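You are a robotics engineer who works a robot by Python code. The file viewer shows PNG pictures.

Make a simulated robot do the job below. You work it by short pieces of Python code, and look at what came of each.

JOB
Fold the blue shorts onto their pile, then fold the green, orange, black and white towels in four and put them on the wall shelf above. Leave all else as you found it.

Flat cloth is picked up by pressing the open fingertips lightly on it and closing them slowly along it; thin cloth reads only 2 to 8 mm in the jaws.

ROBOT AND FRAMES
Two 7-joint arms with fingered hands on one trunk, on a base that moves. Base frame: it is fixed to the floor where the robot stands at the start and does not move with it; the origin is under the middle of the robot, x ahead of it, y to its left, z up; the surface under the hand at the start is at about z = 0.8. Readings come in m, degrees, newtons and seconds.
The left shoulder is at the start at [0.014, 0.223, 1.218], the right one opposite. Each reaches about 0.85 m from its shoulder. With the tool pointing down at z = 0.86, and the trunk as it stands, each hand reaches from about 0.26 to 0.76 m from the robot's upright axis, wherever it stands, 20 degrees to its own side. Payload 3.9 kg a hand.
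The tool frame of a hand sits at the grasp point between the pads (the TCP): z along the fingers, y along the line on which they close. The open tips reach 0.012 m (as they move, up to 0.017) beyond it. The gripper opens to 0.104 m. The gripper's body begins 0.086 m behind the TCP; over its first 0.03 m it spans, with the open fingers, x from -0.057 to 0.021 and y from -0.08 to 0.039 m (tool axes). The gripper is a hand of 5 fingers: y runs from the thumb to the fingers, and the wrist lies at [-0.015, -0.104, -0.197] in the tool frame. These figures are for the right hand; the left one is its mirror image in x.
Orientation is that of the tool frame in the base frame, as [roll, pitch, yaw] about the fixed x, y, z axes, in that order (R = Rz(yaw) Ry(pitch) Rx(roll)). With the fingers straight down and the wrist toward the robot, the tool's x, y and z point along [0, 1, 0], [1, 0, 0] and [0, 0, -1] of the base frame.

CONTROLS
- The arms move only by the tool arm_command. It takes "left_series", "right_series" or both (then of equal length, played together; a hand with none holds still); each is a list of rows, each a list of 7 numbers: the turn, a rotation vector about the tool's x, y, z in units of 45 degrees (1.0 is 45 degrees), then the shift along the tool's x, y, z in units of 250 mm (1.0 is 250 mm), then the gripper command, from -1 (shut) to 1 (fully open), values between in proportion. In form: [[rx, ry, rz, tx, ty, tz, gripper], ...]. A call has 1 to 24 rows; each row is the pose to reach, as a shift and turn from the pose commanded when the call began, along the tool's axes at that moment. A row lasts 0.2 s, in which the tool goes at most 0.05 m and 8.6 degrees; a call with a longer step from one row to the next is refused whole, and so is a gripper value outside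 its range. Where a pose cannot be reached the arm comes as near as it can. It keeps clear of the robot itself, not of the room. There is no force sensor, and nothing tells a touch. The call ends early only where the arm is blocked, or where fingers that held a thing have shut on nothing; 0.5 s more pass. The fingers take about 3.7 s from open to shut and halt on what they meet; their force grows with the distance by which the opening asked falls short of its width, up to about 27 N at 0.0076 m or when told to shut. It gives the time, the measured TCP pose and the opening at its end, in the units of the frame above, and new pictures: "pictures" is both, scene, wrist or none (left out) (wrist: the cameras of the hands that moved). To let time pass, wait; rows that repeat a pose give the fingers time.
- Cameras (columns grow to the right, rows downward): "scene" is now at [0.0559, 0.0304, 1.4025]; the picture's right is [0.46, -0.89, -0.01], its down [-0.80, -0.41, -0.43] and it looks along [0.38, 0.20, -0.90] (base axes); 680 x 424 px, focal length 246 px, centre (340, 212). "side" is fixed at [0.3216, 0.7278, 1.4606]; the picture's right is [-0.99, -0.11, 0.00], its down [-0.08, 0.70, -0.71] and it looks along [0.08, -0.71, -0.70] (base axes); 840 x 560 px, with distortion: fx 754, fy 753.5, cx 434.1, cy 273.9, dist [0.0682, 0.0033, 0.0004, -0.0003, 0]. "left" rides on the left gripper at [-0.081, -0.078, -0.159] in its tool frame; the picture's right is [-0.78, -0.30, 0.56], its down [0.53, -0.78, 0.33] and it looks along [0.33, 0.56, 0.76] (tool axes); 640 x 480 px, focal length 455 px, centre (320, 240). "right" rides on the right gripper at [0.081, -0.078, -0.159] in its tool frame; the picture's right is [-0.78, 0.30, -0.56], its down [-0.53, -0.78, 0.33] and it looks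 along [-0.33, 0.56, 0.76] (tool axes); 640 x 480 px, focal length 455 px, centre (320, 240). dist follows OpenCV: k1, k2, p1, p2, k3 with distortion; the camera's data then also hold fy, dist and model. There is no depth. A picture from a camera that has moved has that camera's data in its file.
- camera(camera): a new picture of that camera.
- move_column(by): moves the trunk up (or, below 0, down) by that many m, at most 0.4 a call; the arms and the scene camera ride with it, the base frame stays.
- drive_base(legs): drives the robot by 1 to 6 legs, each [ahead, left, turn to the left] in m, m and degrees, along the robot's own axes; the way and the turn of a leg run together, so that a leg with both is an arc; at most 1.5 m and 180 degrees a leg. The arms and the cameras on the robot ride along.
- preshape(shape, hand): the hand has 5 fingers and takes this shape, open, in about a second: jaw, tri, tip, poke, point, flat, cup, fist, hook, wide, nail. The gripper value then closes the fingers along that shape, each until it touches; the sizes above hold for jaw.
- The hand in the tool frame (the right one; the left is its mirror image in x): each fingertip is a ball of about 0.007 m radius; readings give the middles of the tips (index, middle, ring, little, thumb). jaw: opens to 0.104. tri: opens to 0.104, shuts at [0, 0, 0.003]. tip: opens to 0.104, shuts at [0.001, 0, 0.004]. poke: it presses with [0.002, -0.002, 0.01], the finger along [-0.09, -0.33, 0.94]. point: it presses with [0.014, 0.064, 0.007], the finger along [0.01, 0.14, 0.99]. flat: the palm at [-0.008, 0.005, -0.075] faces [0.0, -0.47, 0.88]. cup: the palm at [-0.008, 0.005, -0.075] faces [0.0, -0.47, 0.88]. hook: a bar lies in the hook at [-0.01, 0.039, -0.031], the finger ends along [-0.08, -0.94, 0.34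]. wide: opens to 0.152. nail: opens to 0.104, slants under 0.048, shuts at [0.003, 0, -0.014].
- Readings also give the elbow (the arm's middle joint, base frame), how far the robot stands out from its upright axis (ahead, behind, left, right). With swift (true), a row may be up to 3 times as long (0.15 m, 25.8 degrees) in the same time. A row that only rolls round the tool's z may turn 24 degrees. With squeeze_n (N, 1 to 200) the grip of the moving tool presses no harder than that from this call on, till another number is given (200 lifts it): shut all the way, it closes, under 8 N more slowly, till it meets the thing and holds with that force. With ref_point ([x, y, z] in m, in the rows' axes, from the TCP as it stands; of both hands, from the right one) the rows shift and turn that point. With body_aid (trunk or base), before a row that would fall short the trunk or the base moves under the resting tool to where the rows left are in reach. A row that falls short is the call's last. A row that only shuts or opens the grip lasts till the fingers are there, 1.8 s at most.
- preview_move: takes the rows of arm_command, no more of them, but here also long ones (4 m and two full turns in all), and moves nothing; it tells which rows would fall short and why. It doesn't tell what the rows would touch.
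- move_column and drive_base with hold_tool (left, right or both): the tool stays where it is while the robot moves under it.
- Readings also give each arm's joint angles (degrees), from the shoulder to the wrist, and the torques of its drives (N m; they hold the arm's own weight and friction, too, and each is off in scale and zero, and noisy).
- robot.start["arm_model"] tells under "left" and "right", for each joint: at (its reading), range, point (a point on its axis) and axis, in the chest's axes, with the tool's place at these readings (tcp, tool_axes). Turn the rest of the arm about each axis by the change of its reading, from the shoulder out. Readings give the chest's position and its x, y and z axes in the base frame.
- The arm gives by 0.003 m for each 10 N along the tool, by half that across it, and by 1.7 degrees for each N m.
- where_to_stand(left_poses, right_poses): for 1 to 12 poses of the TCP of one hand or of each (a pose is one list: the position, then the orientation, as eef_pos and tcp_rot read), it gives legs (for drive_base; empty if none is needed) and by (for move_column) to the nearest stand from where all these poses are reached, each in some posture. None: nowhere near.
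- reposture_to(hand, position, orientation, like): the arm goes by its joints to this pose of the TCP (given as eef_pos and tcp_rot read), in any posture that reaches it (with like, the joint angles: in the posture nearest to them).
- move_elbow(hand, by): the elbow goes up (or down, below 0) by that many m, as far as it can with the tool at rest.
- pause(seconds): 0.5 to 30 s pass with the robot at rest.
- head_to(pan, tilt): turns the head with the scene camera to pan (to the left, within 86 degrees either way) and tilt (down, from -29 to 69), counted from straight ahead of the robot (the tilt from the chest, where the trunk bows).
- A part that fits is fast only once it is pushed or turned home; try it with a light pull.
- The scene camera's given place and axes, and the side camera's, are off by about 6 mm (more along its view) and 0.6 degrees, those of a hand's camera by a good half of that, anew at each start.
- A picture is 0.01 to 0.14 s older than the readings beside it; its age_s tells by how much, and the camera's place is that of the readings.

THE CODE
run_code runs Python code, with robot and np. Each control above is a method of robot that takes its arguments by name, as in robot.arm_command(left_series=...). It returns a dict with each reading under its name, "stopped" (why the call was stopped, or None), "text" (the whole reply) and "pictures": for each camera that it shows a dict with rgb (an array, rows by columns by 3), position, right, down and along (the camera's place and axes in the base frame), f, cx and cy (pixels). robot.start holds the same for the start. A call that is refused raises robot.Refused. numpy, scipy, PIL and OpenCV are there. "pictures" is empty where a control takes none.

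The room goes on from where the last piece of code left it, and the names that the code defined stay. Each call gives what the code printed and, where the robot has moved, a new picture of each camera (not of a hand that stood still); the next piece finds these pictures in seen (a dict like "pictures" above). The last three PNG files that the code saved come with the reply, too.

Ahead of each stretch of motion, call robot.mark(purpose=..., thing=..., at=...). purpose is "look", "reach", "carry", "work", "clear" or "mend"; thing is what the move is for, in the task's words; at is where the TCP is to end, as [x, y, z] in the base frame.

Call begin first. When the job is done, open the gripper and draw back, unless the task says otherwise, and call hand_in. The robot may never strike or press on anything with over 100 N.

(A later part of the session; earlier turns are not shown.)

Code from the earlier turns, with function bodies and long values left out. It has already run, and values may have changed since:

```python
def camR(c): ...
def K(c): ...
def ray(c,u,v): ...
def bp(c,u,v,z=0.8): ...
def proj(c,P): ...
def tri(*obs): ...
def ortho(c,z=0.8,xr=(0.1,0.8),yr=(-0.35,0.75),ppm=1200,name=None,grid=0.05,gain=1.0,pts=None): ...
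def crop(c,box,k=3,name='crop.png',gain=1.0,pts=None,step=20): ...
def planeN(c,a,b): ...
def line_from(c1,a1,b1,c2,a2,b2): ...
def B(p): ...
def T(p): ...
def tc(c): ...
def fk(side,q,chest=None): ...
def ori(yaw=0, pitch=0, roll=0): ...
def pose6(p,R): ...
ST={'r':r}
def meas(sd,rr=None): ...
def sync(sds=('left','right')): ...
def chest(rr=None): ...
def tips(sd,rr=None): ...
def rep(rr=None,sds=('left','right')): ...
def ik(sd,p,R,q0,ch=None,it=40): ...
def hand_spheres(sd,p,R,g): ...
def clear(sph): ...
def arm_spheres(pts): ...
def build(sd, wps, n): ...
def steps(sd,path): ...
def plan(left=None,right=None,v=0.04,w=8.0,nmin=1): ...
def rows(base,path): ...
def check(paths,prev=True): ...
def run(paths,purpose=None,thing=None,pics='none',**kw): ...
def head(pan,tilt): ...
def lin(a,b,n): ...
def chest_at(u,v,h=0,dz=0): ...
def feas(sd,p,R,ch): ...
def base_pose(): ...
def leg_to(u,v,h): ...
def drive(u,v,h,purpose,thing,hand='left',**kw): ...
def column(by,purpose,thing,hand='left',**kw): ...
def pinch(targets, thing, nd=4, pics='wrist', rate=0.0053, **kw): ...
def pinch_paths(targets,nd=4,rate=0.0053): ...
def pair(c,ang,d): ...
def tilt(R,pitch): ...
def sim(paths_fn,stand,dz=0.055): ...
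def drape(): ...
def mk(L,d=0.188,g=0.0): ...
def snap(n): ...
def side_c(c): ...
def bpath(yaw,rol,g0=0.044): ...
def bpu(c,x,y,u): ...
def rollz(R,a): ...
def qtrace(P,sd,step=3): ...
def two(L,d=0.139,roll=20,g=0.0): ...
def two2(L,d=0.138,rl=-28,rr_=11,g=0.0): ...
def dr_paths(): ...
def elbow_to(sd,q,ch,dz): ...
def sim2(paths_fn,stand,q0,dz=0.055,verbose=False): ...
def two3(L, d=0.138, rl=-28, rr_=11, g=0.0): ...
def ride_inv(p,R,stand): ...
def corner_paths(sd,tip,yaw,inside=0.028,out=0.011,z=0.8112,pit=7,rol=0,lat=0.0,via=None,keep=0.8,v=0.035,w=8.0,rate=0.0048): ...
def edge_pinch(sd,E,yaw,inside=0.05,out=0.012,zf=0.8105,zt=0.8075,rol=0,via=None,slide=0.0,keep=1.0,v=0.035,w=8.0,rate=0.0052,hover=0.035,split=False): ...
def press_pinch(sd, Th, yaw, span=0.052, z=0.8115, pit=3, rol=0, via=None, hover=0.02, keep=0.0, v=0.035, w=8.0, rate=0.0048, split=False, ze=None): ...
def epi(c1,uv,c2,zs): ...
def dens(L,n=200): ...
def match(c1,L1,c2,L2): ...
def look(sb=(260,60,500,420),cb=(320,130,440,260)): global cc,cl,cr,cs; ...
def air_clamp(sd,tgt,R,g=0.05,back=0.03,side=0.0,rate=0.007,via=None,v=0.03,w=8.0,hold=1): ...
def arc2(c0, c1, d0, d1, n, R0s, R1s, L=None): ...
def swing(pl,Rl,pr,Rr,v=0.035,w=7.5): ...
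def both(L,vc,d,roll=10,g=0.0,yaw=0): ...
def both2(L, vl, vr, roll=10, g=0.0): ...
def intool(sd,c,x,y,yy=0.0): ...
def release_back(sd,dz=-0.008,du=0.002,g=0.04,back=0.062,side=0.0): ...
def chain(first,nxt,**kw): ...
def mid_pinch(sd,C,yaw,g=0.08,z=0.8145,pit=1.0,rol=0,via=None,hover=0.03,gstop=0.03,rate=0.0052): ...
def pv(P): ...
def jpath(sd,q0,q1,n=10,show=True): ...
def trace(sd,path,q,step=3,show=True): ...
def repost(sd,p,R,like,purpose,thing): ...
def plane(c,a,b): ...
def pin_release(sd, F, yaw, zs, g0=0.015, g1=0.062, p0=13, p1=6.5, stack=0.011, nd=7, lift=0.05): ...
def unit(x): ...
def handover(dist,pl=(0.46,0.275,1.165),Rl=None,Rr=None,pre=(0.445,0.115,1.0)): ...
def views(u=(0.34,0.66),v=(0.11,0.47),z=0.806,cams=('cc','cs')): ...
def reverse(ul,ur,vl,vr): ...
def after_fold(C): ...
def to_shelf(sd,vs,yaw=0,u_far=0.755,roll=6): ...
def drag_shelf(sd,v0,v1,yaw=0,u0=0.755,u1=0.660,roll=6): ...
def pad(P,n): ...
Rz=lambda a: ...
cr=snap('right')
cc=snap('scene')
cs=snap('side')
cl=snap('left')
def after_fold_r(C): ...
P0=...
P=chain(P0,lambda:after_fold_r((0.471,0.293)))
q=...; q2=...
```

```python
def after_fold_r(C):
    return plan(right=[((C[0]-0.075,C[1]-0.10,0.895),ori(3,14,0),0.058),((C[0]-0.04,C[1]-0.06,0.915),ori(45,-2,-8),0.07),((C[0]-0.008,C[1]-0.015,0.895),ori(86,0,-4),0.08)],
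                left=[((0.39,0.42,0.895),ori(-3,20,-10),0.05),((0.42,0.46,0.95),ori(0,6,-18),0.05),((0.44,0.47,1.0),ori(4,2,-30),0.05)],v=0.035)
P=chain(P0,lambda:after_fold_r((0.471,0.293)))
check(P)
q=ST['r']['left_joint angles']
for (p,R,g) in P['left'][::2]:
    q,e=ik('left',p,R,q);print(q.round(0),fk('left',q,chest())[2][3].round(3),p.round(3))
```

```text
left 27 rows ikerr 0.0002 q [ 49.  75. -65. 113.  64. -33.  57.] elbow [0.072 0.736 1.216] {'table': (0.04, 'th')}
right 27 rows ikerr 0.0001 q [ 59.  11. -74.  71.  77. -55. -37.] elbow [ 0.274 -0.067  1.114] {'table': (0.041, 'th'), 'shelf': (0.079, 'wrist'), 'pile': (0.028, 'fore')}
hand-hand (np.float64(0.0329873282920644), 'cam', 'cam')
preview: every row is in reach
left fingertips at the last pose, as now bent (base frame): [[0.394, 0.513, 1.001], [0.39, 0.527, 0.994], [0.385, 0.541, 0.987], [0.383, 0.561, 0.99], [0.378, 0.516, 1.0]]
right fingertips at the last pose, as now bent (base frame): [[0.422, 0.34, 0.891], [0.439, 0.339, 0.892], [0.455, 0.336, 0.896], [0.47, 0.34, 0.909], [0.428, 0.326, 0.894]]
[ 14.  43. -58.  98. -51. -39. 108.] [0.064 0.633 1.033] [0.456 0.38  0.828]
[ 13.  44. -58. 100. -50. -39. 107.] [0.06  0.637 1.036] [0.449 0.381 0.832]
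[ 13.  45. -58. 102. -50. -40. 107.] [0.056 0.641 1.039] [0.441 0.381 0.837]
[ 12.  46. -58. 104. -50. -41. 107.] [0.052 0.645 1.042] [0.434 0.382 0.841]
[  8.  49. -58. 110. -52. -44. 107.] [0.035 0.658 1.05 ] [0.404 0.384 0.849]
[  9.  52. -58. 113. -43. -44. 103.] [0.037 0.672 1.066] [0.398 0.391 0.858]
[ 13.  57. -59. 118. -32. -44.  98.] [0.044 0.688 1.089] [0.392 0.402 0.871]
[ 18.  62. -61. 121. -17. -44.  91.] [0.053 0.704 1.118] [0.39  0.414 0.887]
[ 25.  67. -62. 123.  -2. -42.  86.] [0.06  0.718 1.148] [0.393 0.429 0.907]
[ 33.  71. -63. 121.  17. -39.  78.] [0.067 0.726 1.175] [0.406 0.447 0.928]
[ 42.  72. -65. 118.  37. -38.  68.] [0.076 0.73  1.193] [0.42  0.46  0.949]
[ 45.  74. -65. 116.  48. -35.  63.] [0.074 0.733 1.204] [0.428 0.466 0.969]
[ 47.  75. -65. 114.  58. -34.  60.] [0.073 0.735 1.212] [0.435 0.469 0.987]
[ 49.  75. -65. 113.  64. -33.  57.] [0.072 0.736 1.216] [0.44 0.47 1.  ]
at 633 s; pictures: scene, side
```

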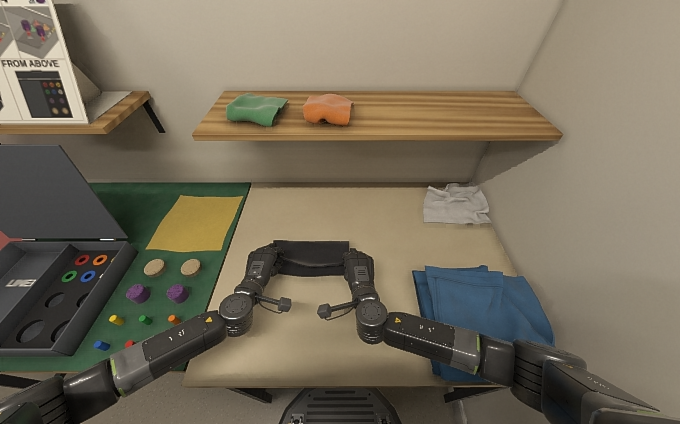

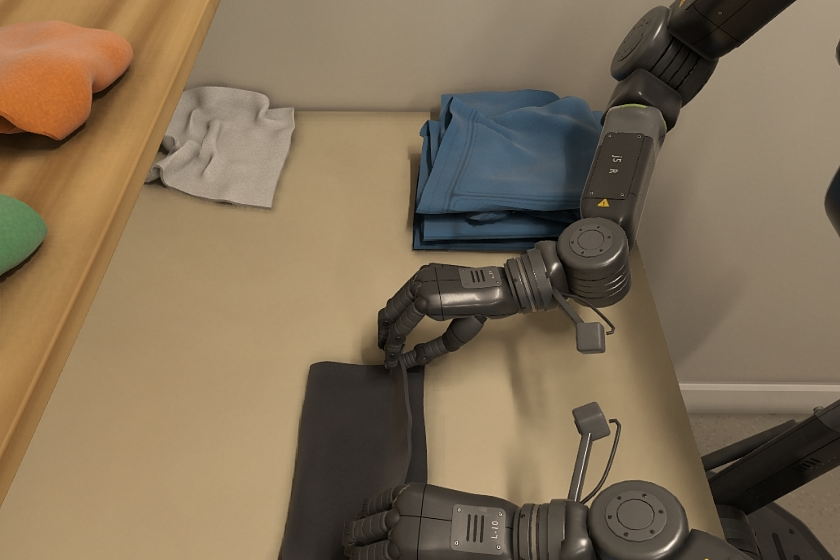

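```python
def after_fold_r(C):
    return plan(right=[((C[0]-0.075,C[1]-0.10,0.895),ori(3,14,0),0.058),((C[0]-0.04,C[1]-0.06,0.915),ori(45,-2,-8),0.07),((C[0]-0.008,C[1]-0.015,0.895),ori(86,0,-4),0.08)],
                left=[((0.392,0.41,0.89),ori(-3,22,-10),0.05),((0.41,0.44,0.935),ori(0,10,-16),0.05),((0.43,0.45,0.975),ori(4,5,-24),0.05)],v=0.035)
P=chain(P0,lambda:after_fold_r((0.471,0.293)))
check(P,prev=False)
n0=len(P0['left'])
run({k:x[:n0+4] for k,x in P.items()},'clear','black towel',main='right')
run({k:x[n0+4:] for k,x in P.items()},'reach','black towel',main='right')
rep()
look(sb=None,cb=None)
views(u=(0.34,0.62),v=(0.11,0.47),cams=('cc','cs','cr'))
```

```text
left 27 rows ikerr 0.0002 q [ 43.  72. -63. 118.  43. -38.  70.] elbow [0.079 0.729 1.196] {'table': (0.04, 'th')}
right 27 rows ikerr 0.0001 q [ 59.  11. -74.  71.  77. -55. -37.] elbow [ 0.274 -0.067  1.114] {'table': (0.041, 'th'), 'shelf': (0.079, 'wrist'), 'pile': (0.028, 'fore')}
hand-hand (np.float64(0.0329873282920644), 'cam', 'cam')
t 640.2 stopped None base [-0.0154  0.1982] 0.2 chest [-0.0459  0.2019  1.2747]
  left p [0.4299 0.4494 0.9755] err [-0.0001 -0.0006  0.0005] rot err 0.2 gap 0.0491 elbow [0.0776 0.7289 1.194 ]
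    q [41.7, 72.1, -61.1, 119.0, 42.2, -39.3, 70.7] tq [12.16, 9.26, 7.35, 2.54, -0.6, 1.04, 0.03]
  right p [0.464  0.2784 0.8937] err [ 0.001   0.0004 -0.0013] rot err 0.4 gap 0.0783 elbow [ 0.2729 -0.0683  1.111 ]
    q [58.6, 11.2, -73.3, 71.0, 76.3, -55.2, -37.4] tq [15.24, -2.23, 6.13, 3.81, 0.27, 0.63, 0.03]
at 640 s; pictures: scene, right, left, side, a.png, b.png, c.png
```

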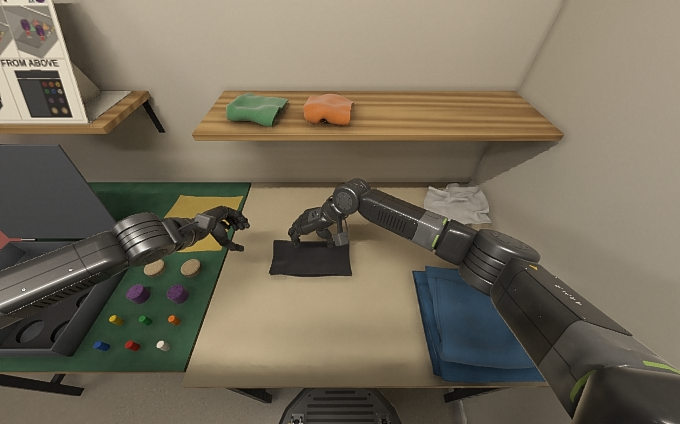

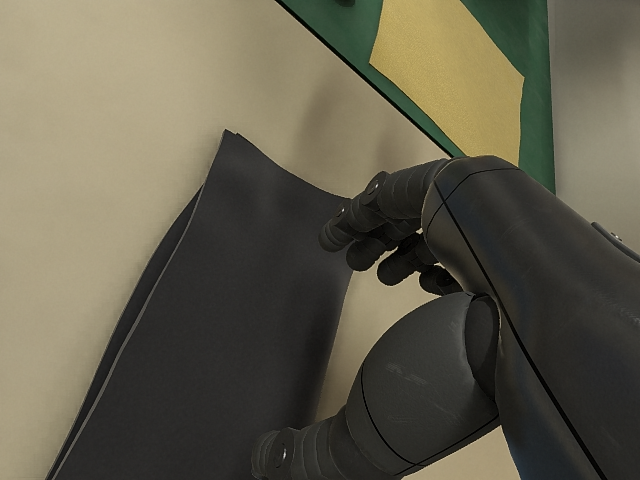

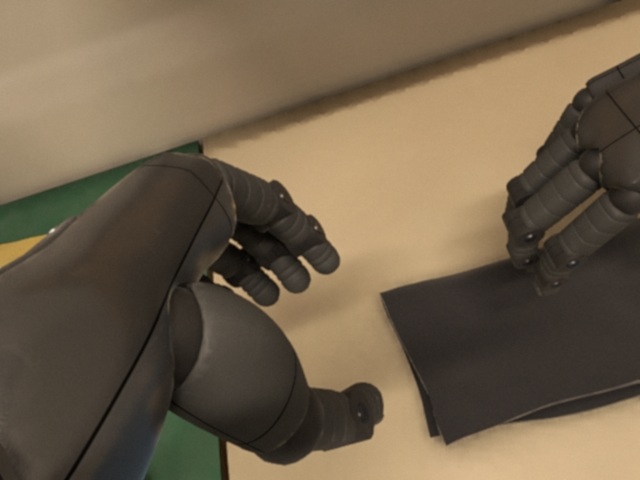

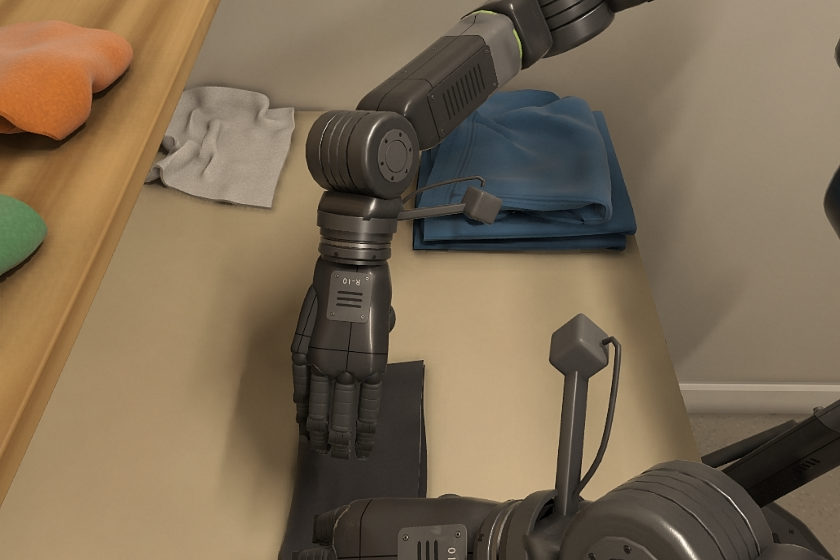

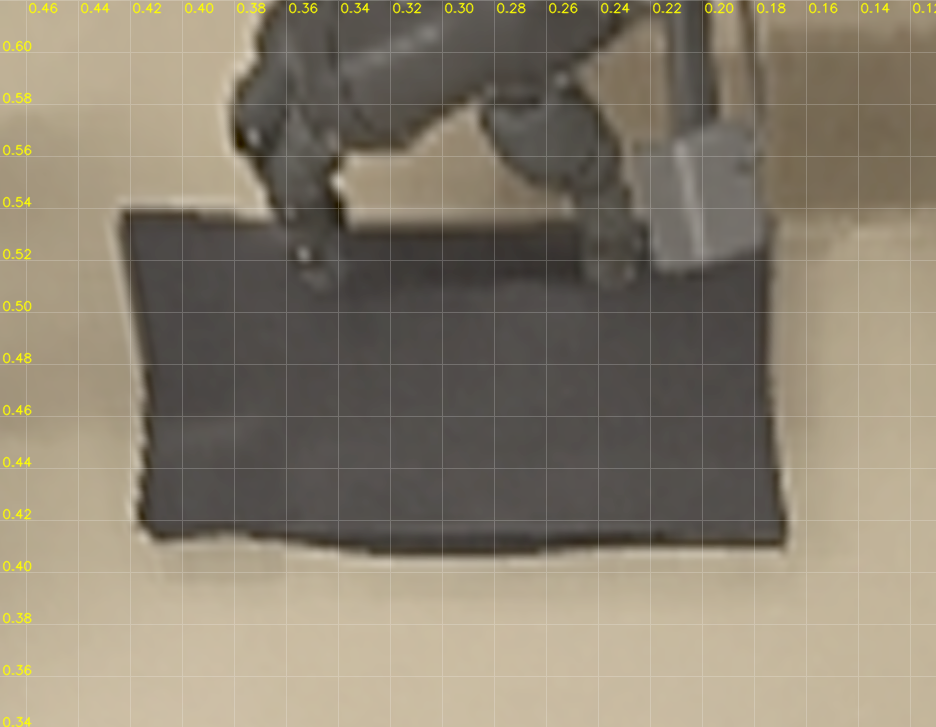

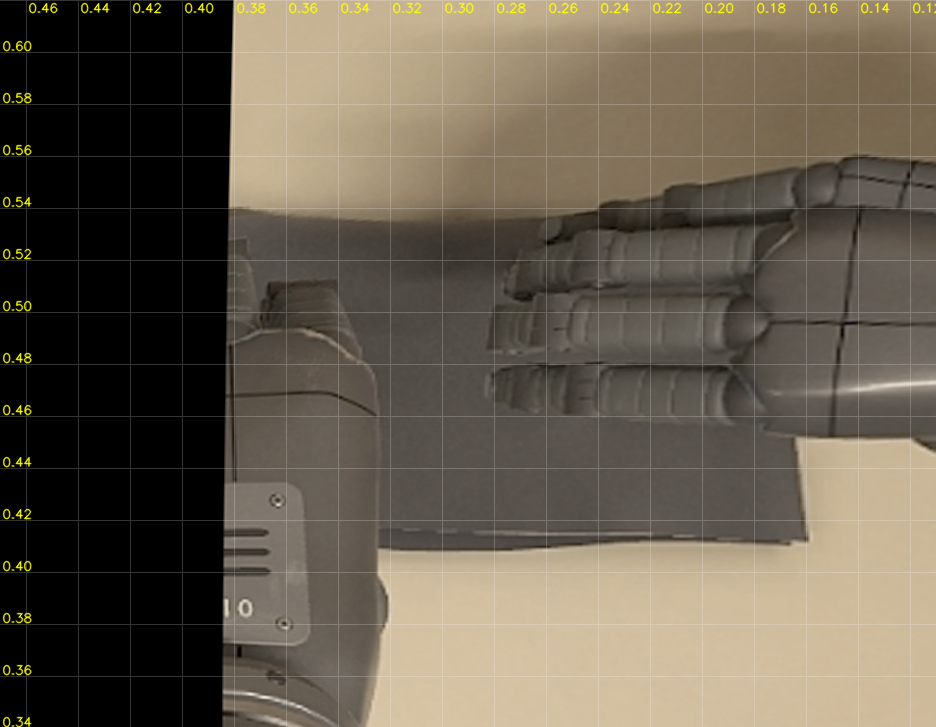

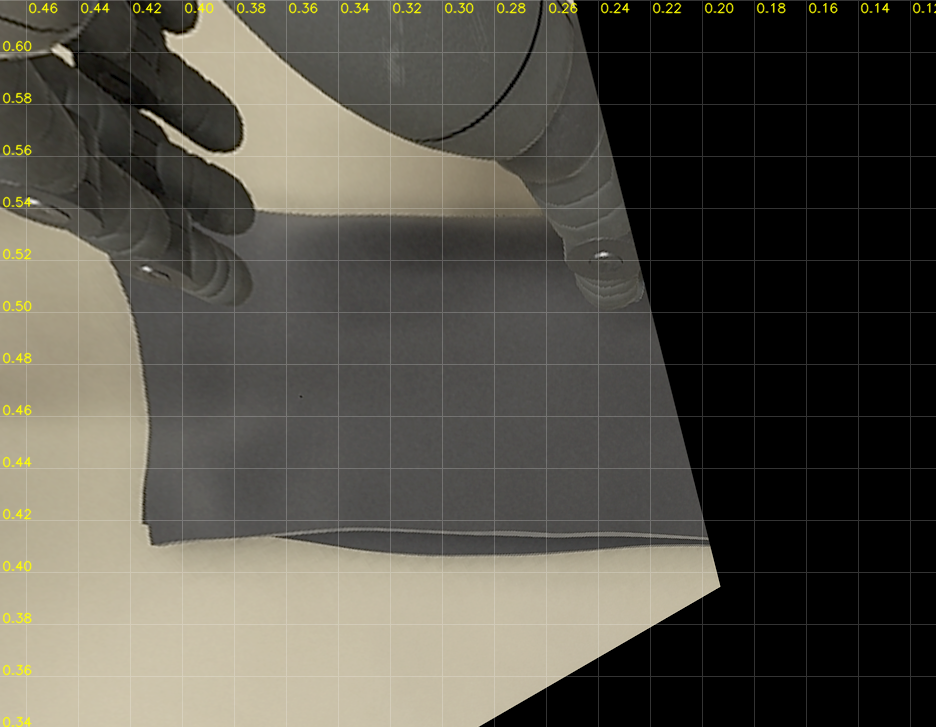

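```python
PM=mid_pinch('right',(0.474,0.2905),90,rol=-1,gstop=0.03,hover=0.025)
a=PM[-1];b=(a[0],a[1],0.0)
PM=PM+lin(a,b,5)+[b]
check({'right':PM})
k=len(PM)-6
run({'right':PM},'work','black towel',squeeze_n=12)
rep(sds=('right',));print(tips('right').round(4))
look(sb=(240,280,500,560),cb=(250,200,380,300))
crop(cl,(340,160,640,480),2.8,'b.png',gain=1.9);
```

```text
right 21 rows ikerr 0.0003 q [ 54.   1. -71.  46.  86. -53. -61.] elbow [ 0.263 -0.007  1.09 ] {'table': (0.047, 'f'), 'shelf': (0.079, 'wrist')}
preview: every row is in reach
right fingertips at the last pose, as now bent (base frame): [[0.426, 0.39, 0.811], [0.443, 0.392, 0.811], [0.46, 0.394, 0.814], [0.474, 0.394, 0.83], [0.444, 0.297, 0.81]]
t 646.3 stopped None base [-0.0154  0.1982] 0.2 chest [-0.0464  0.2021  1.2747]
  right p [0.4754 0.2924 0.817 ] err [0.0014 0.0019 0.0025] rot err 0.4 gap 0.0239 elbow [ 0.2618 -0.0086  1.089 ]
    q [54.1, 0.7, -70.1, 46.4, 84.5, -53.5, -60.9] tq [12.68, -1.7, 2.9, 2.57, -0.06, -0.06, -0.04]
[[0.4699 0.3119 0.8145]
 [0.4868 0.3125 0.8147]
 [0.5033 0.3099 0.8178]
 [0.5185 0.3108 0.8296]
 [0.4742 0.2801 0.8155]]
at 646 s; pictures: scene, right, side, a.png, c.png, b.png
```

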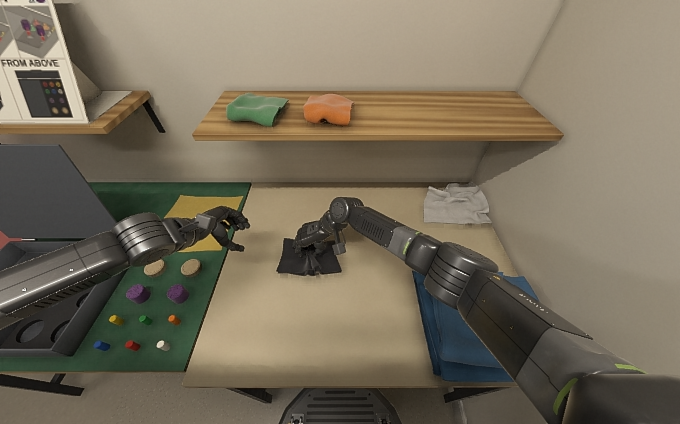

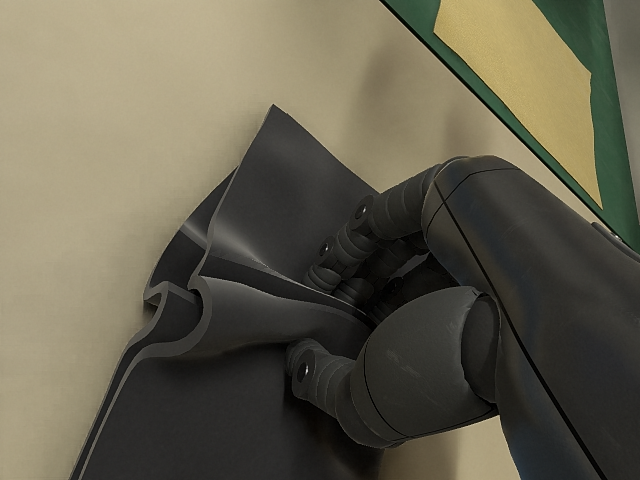

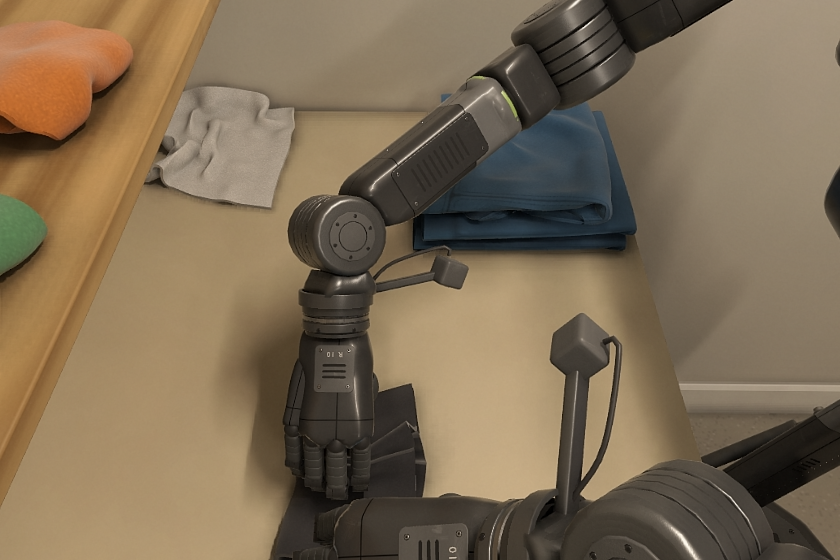

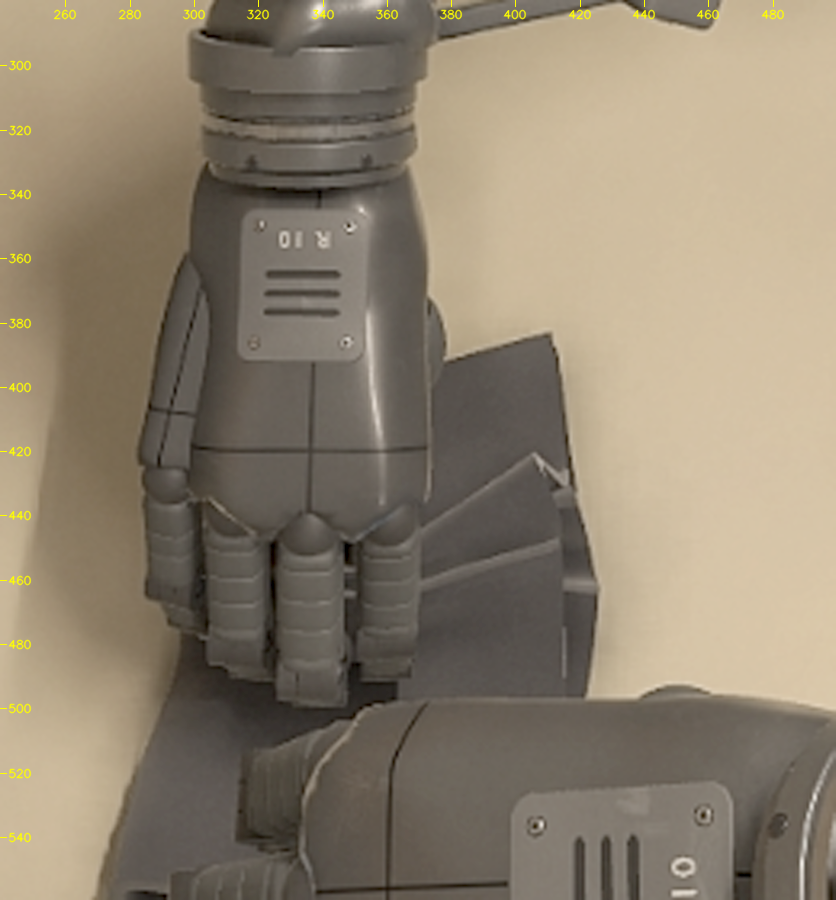

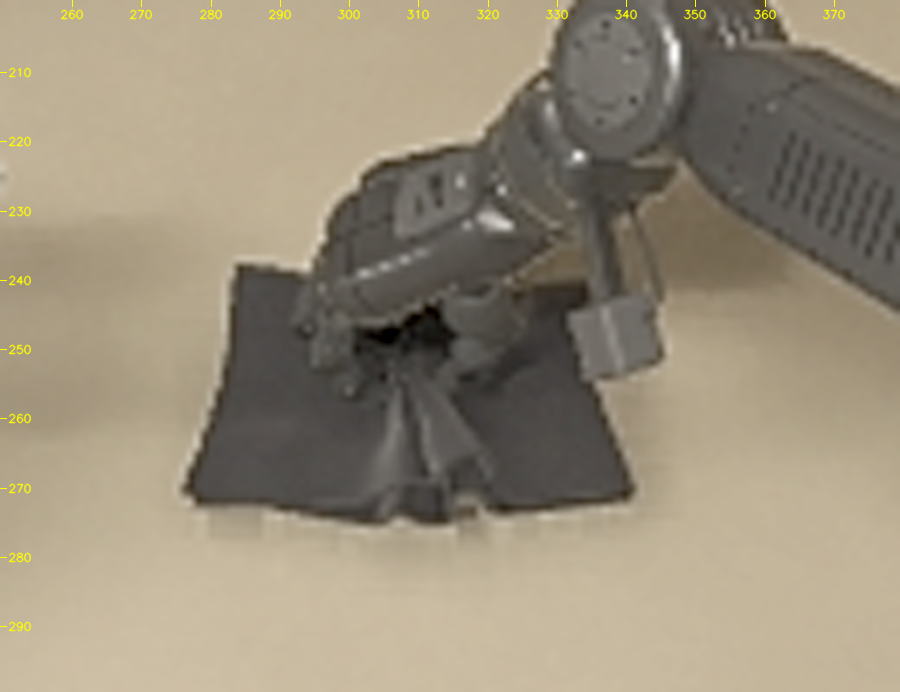

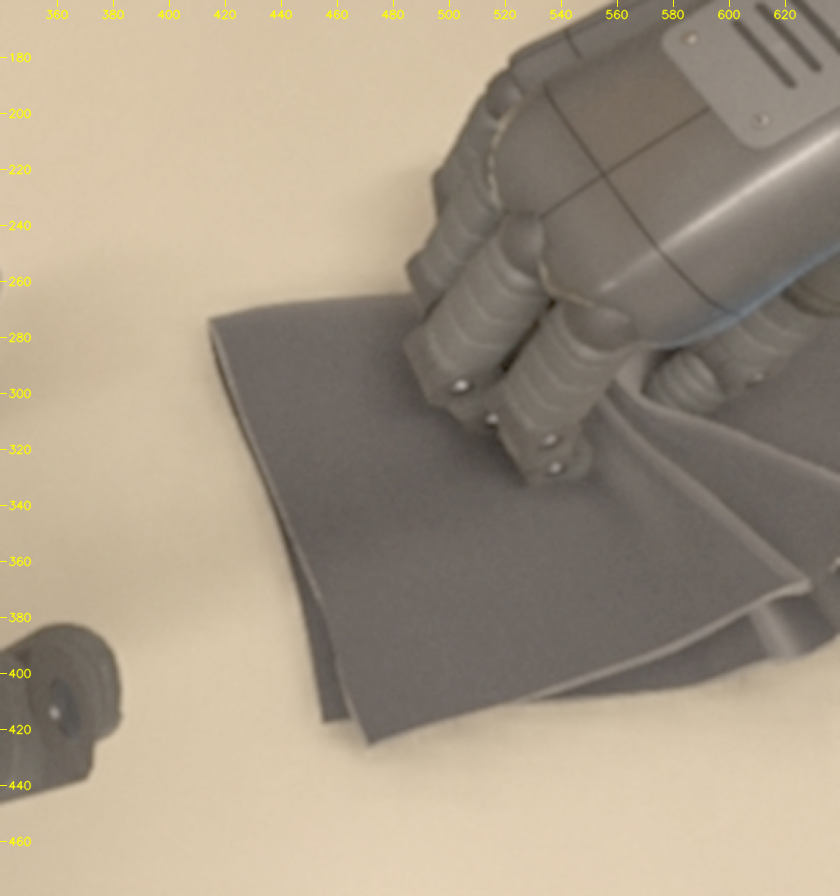

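```python
P=to_shelf('right',0.075,2)
check(P)
q=ST['r']['right_joint angles']
for i,(p,R,g) in enumerate(P['right']):
    q,e=ik('right',p,R,q)
    if i%2==0: print(i,q.round(0),fk('right',q,chest())[2][3].round(3),p.round(3))
```

```text
right 28 rows ikerr 0.0001 q [ 80.  15. -55.  63.   4. -50.  50.] elbow [ 0.31  -0.093  1.231] {'table': (0.064, 'f'), 'shelf': (0.06, 'wrist')}
preview: every row is in reach
right fingertips at the last pose, as now bent (base frame): [[0.757, 0.169, 1.297], [0.758, 0.152, 1.299], [0.755, 0.135, 1.3], [0.748, 0.121, 1.309], [0.735, 0.161, 1.276]]
0 [ 55.   2. -71.  50.  84. -55. -57.] [ 0.265 -0.015  1.093] [0.474 0.29  0.831]
2 [ 58.   5. -71.  58.  82. -57. -48.] [ 0.273 -0.031  1.107] [0.473 0.29  0.871]
4 [ 60.  10. -72.  71.  75. -56. -31.] [ 0.277 -0.062  1.118] [0.47  0.288 0.915]
6 [ 61.  18. -72.  88.  62. -55.  -7.] [ 0.273 -0.104  1.127] [0.464 0.27  0.961]
8 [ 61.  23. -69. 102.  47. -60.  14.] [ 0.266 -0.134  1.134] [0.46  0.246 1.013]
10 [ 61.  27. -64. 113.  36. -68.  31.] [ 0.259 -0.155  1.138] [0.46  0.221 1.07 ]
12 [ 62.  29. -60. 122.  28. -78.  44.] [ 0.258 -0.164  1.147] [0.46  0.192 1.132]
14 [ 66.  29. -56. 127.  21. -88.  52.] [ 0.266 -0.166  1.165] [0.467 0.161 1.198]
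16 [ 70.  29. -54. 126.  13. -93.  56.] [ 0.273 -0.166  1.185] [0.491 0.128 1.257]
18 [ 73.  32. -51. 119.  13. -88.  53.] [ 0.271 -0.18   1.205] [0.535 0.083 1.298]
20 [ 75.  30. -52. 108.   9. -81.  52.] [ 0.278 -0.17   1.21 ] [0.591 0.071 1.308]
22 [ 76.  25. -53.  93.   7. -70.  51.] [ 0.289 -0.147  1.215] [0.652 0.074 1.308]
24 [ 78.  21. -54.  80.   5. -61.  50.] [ 0.3   -0.124  1.224] [0.702 0.075 1.306]
26 [ 79.  17. -55.  68.   4. -53.  50.] [ 0.307 -0.103  1.229] [0.74  0.075 1.293]
at 646 s; pictures: scene, side
```

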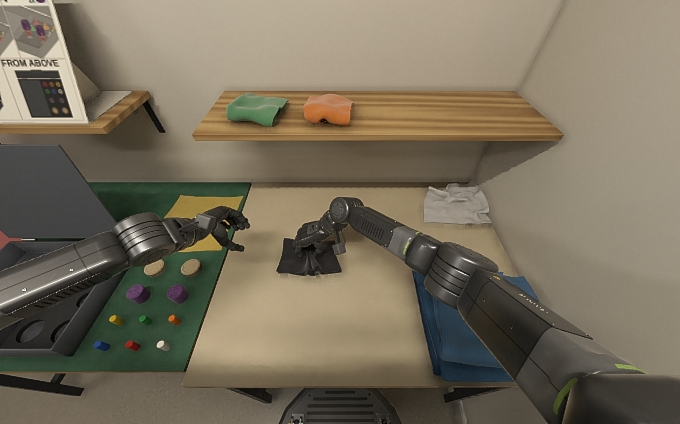

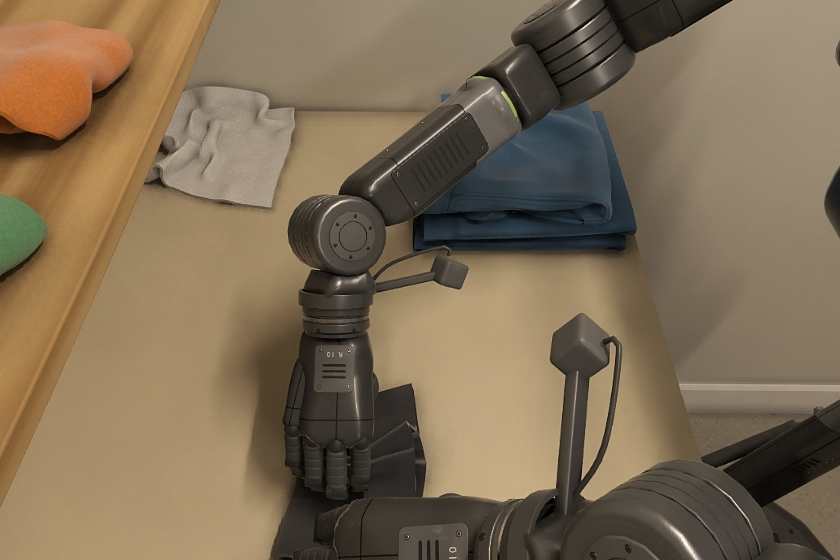

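```python
PS=P['right']
run({'right':PS[:8]},'carry','black towel')
rep(sds=('right',))
look(sb=(220,200,500,500),cb=(270,180,380,290))
crop(cl,(340,100,640,480),2.4,'b.png',gain=1.9);
```

```text
t 648.4 stopped None base [-0.0154  0.1982] 0.2 chest [-0.0462  0.2013  1.2749]
  right p [0.462  0.2573 0.9852] err [ 0.0009 -0.0009 -0.0008] rot err 0.3 gap 0.0213 elbow [ 0.2702 -0.1254  1.134 ]
    q [61.9, 21.4, -72.0, 95.6, 54.9, -55.9, 4.6] tq [14.88, -0.83, 7.05, 3.3, -0.12, 0.96, -0.02]
at 649 s; pictures: scene, right, side, a.png, c.png, b.png
```

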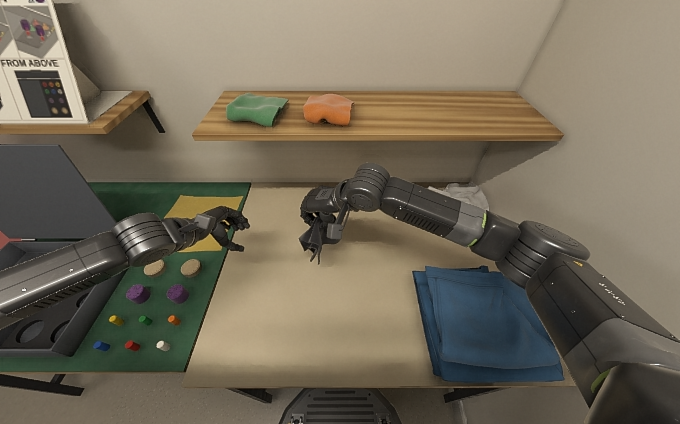

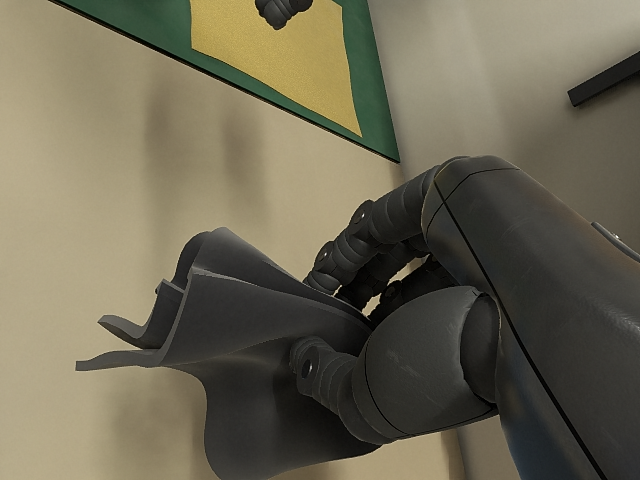

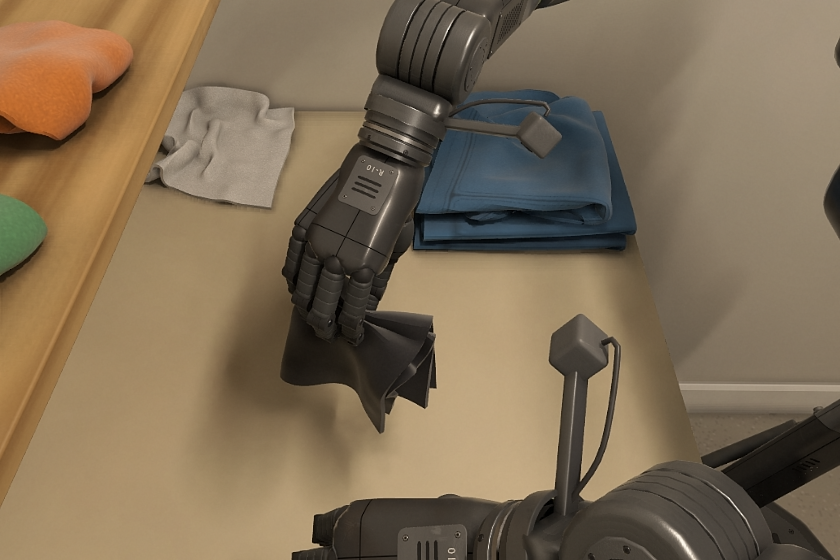

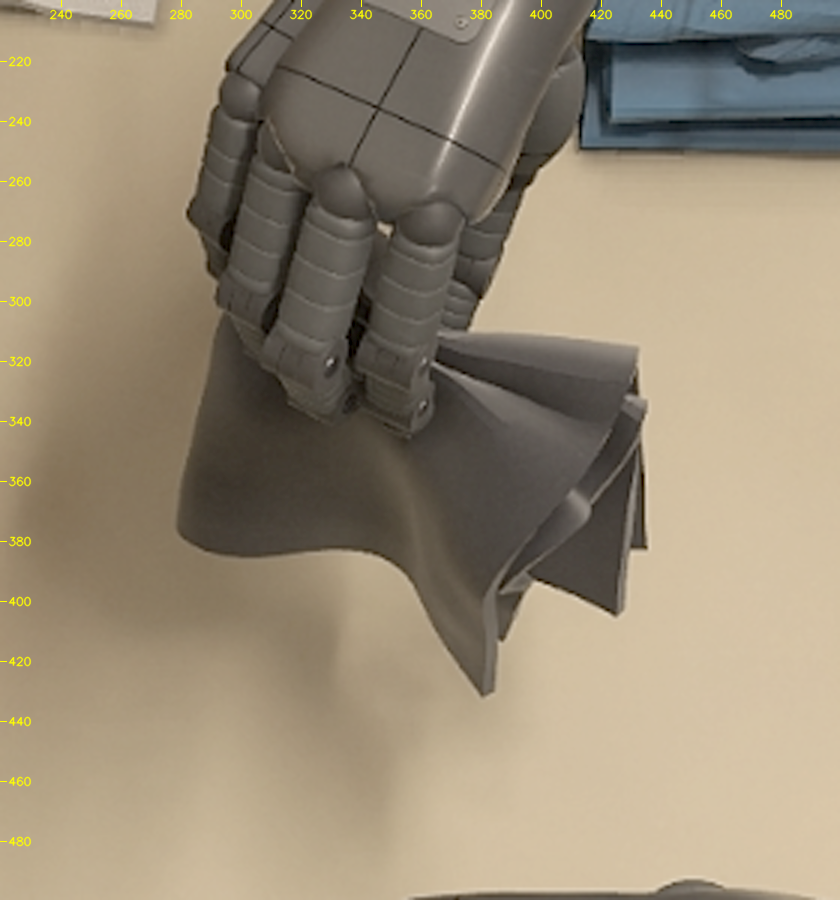

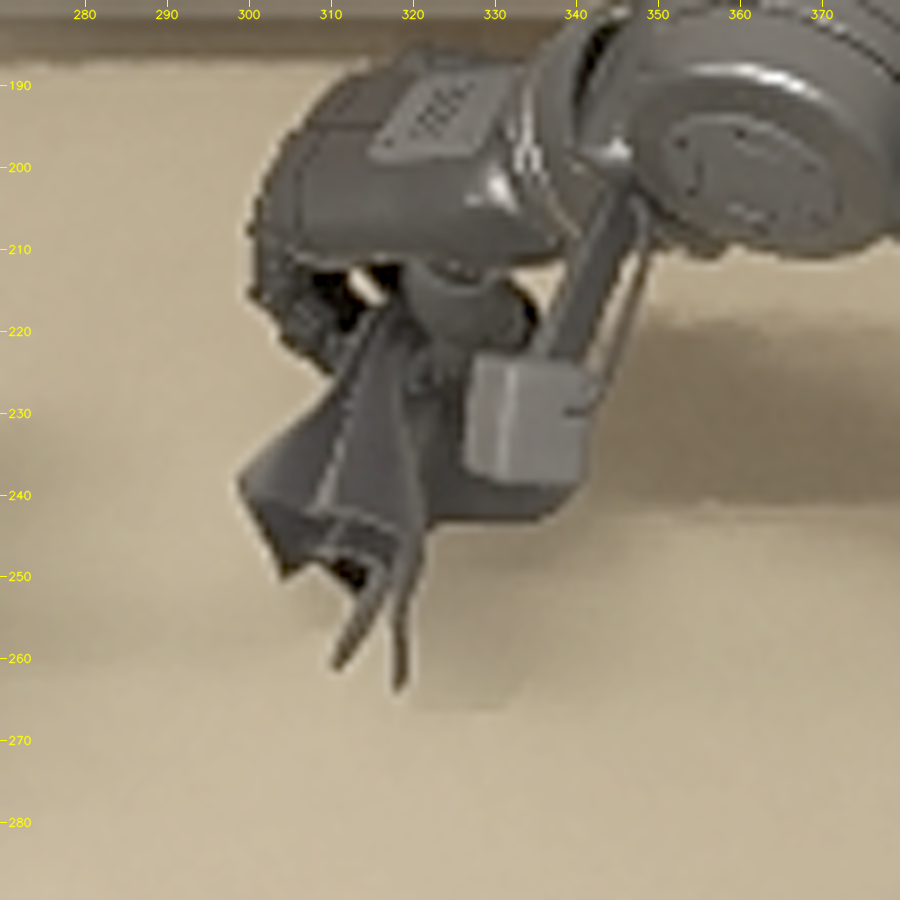

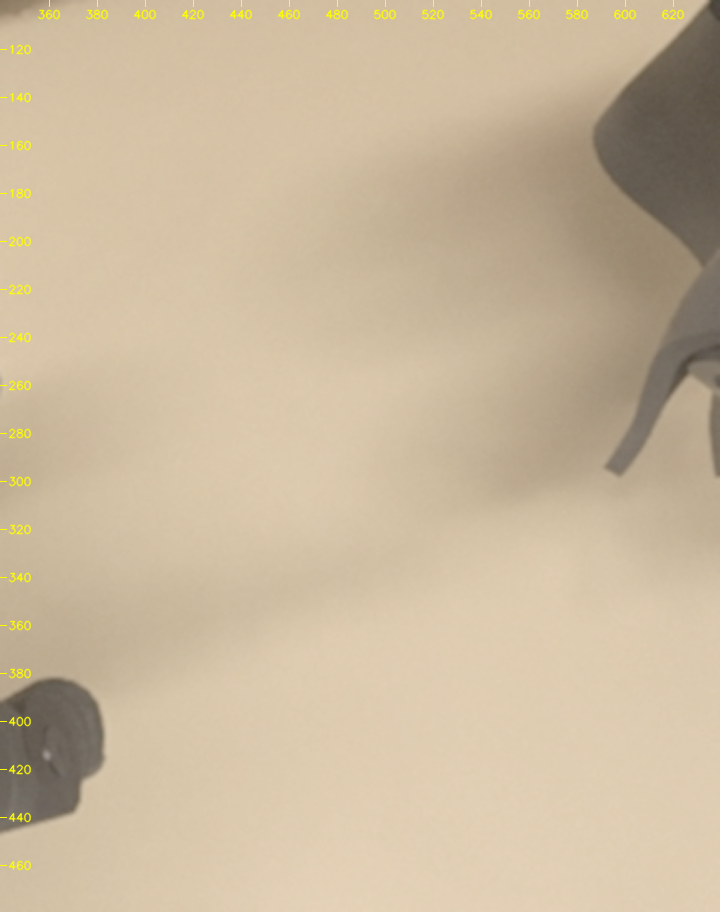

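```python
run({'right':PS[8:]},'carry','black towel')
rep(sds=('right',))
look(sb=None,cb=(290,30,440,150))
crop(cr,(0,100,640,480),1.8,'b.png',gain=1.9);
crop(cs,(0,0,260,200),4,'a.png',gain=1.9);
```

```text
t 653.5 stopped None base [-0.0154  0.1982] 0.2 chest [-0.0453  0.2013  1.2744]
  right p [0.7565 0.0738 1.2849] err [ 0.0015 -0.0012 -0.0021] rot err 0.4 gap 0.0176 elbow [ 0.3098 -0.0968  1.233 ]
    q [80.4, 15.8, -56.1, 63.4, 4.4, -50.2, 50.9] tq [18.71, 0.38, 5.58, 3.66, -0.94, 0.66, 0.11]
at 654 s; pictures: scene, right, side, c.png, b.png, a.png
```

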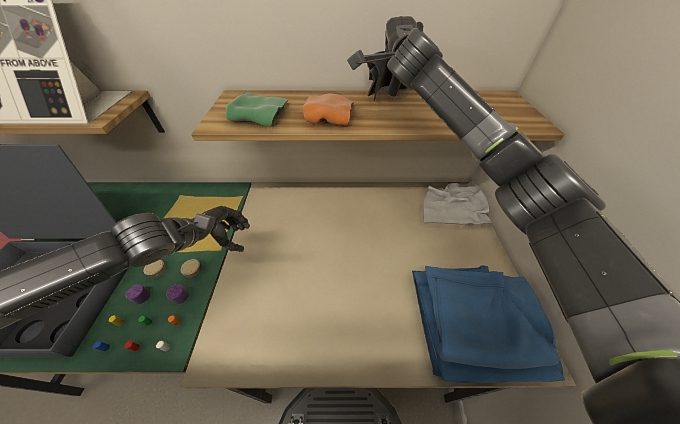

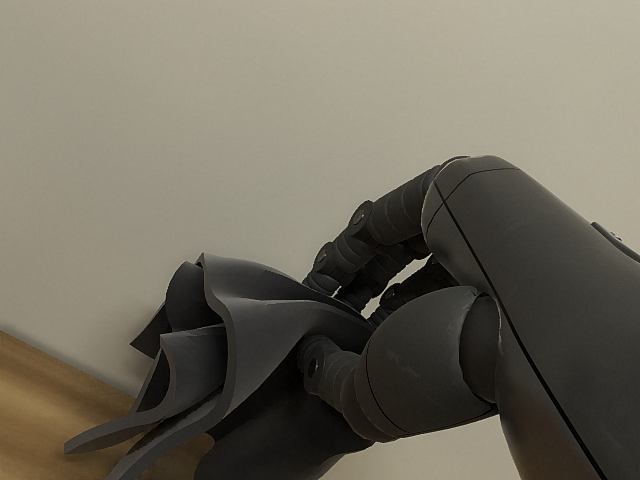

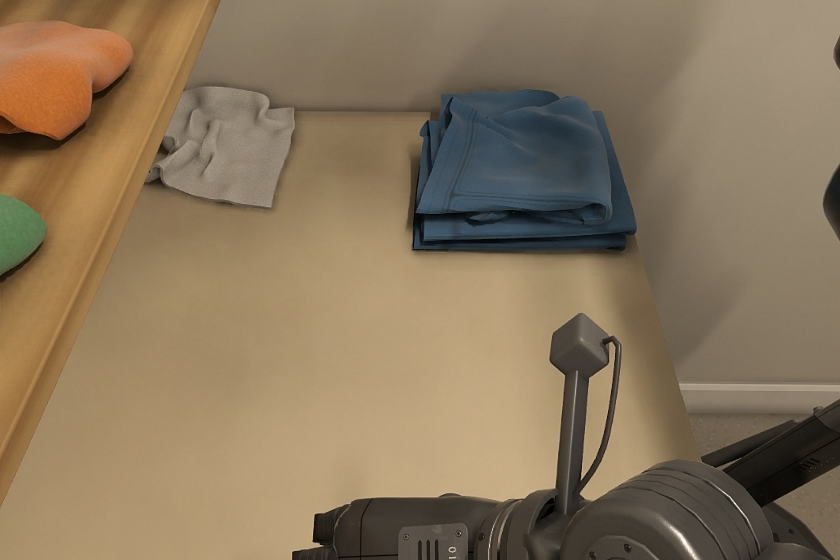

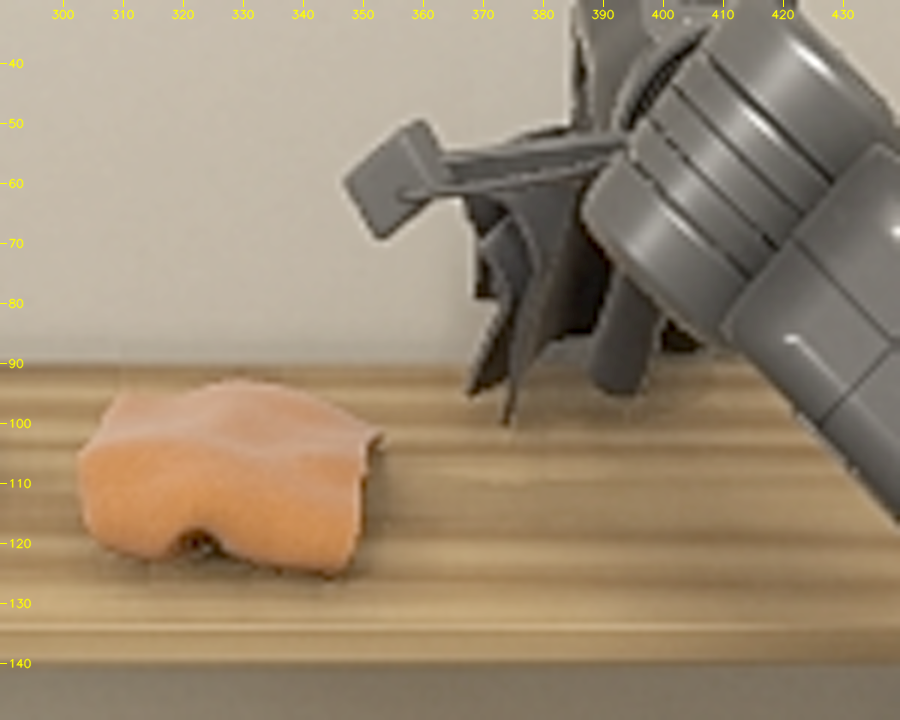

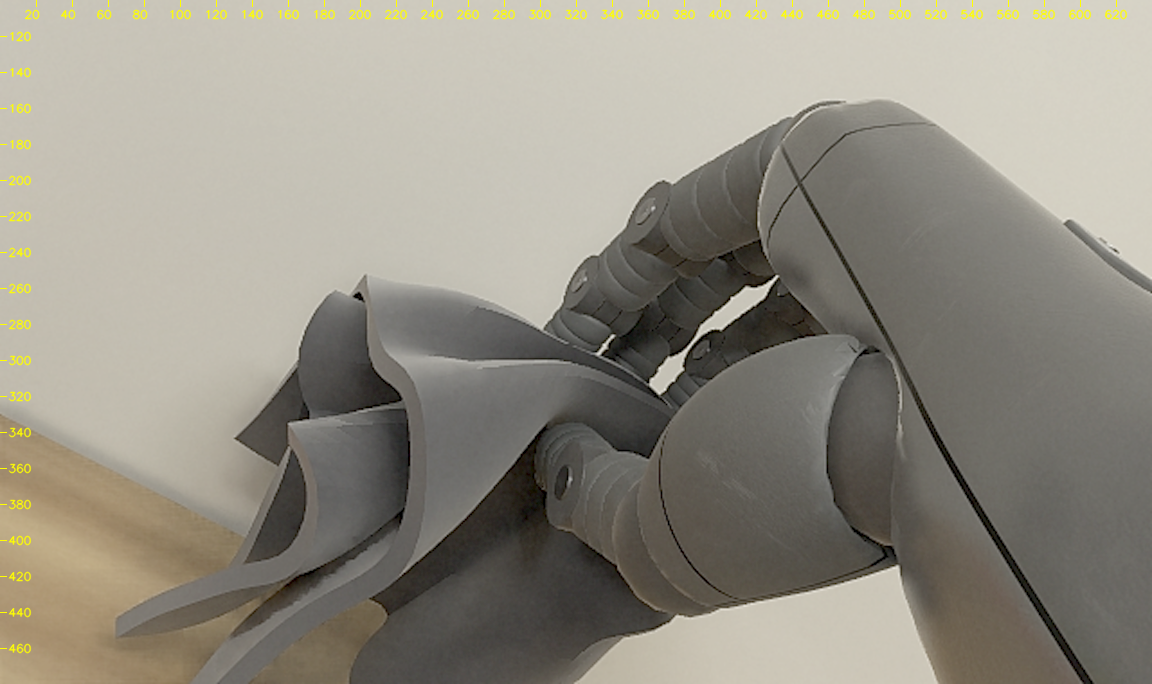

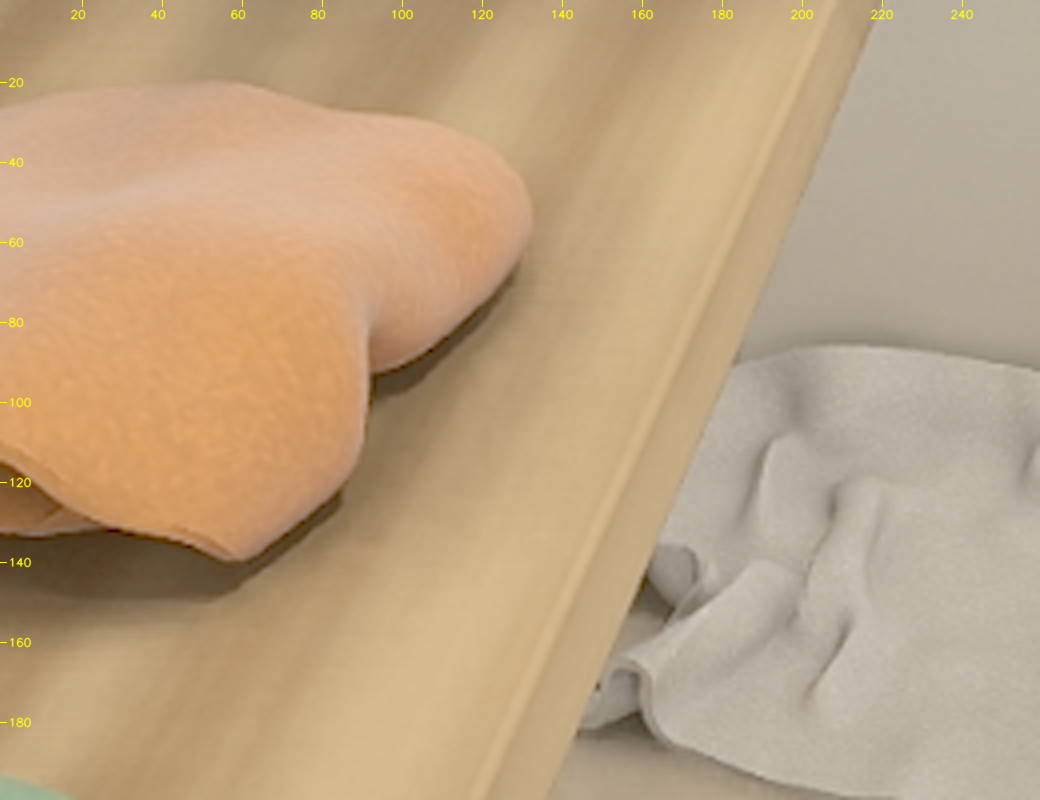

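```python
print(tri((cr,65,450),(cc,367.5,95)))
print(tri((cr,131,343),(cc,368.5,79)))
for u in (0.70,0.72,0.74,0.76,0.78): print(u,bpu(cc,374,100,u).round(3),proj(cr,bpu(cc,374,100,u)).round(0),bpu(cc,393,95,u).round(3),proj(cr,bpu(cc,393,95,u)).round(0),bpu(cc,403,88,u).round(3))
```

```text
(array([0.7456, 0.1257, 1.1939]), [0.0014, 0.0014])
(array([0.7891, 0.1222, 1.2194]), [0.0012, 0.0012])
0.7 [0.7   0.114 1.2  ] [ 67. 566.] [0.7   0.067 1.213] [227. 582.] [0.7   0.045 1.23 ]
0.72 [0.72  0.111 1.191] [ 75. 529.] [0.72  0.063 1.204] [219. 547.] [0.72  0.04  1.222]
0.74 [0.74  0.109 1.182] [ 81. 501.] [0.74  0.059 1.196] [212. 520.] [0.74  0.035 1.214]
0.76 [0.76  0.106 1.174] [ 86. 479.] [0.76  0.054 1.188] [207. 499.] [0.76  0.03  1.206]
0.78 [0.78  0.103 1.165] [ 90. 461.] [0.78  0.05  1.179] [203. 481.] [0.78  0.025 1.199]
at 654 s; pictures: none, as the robot has not moved
```

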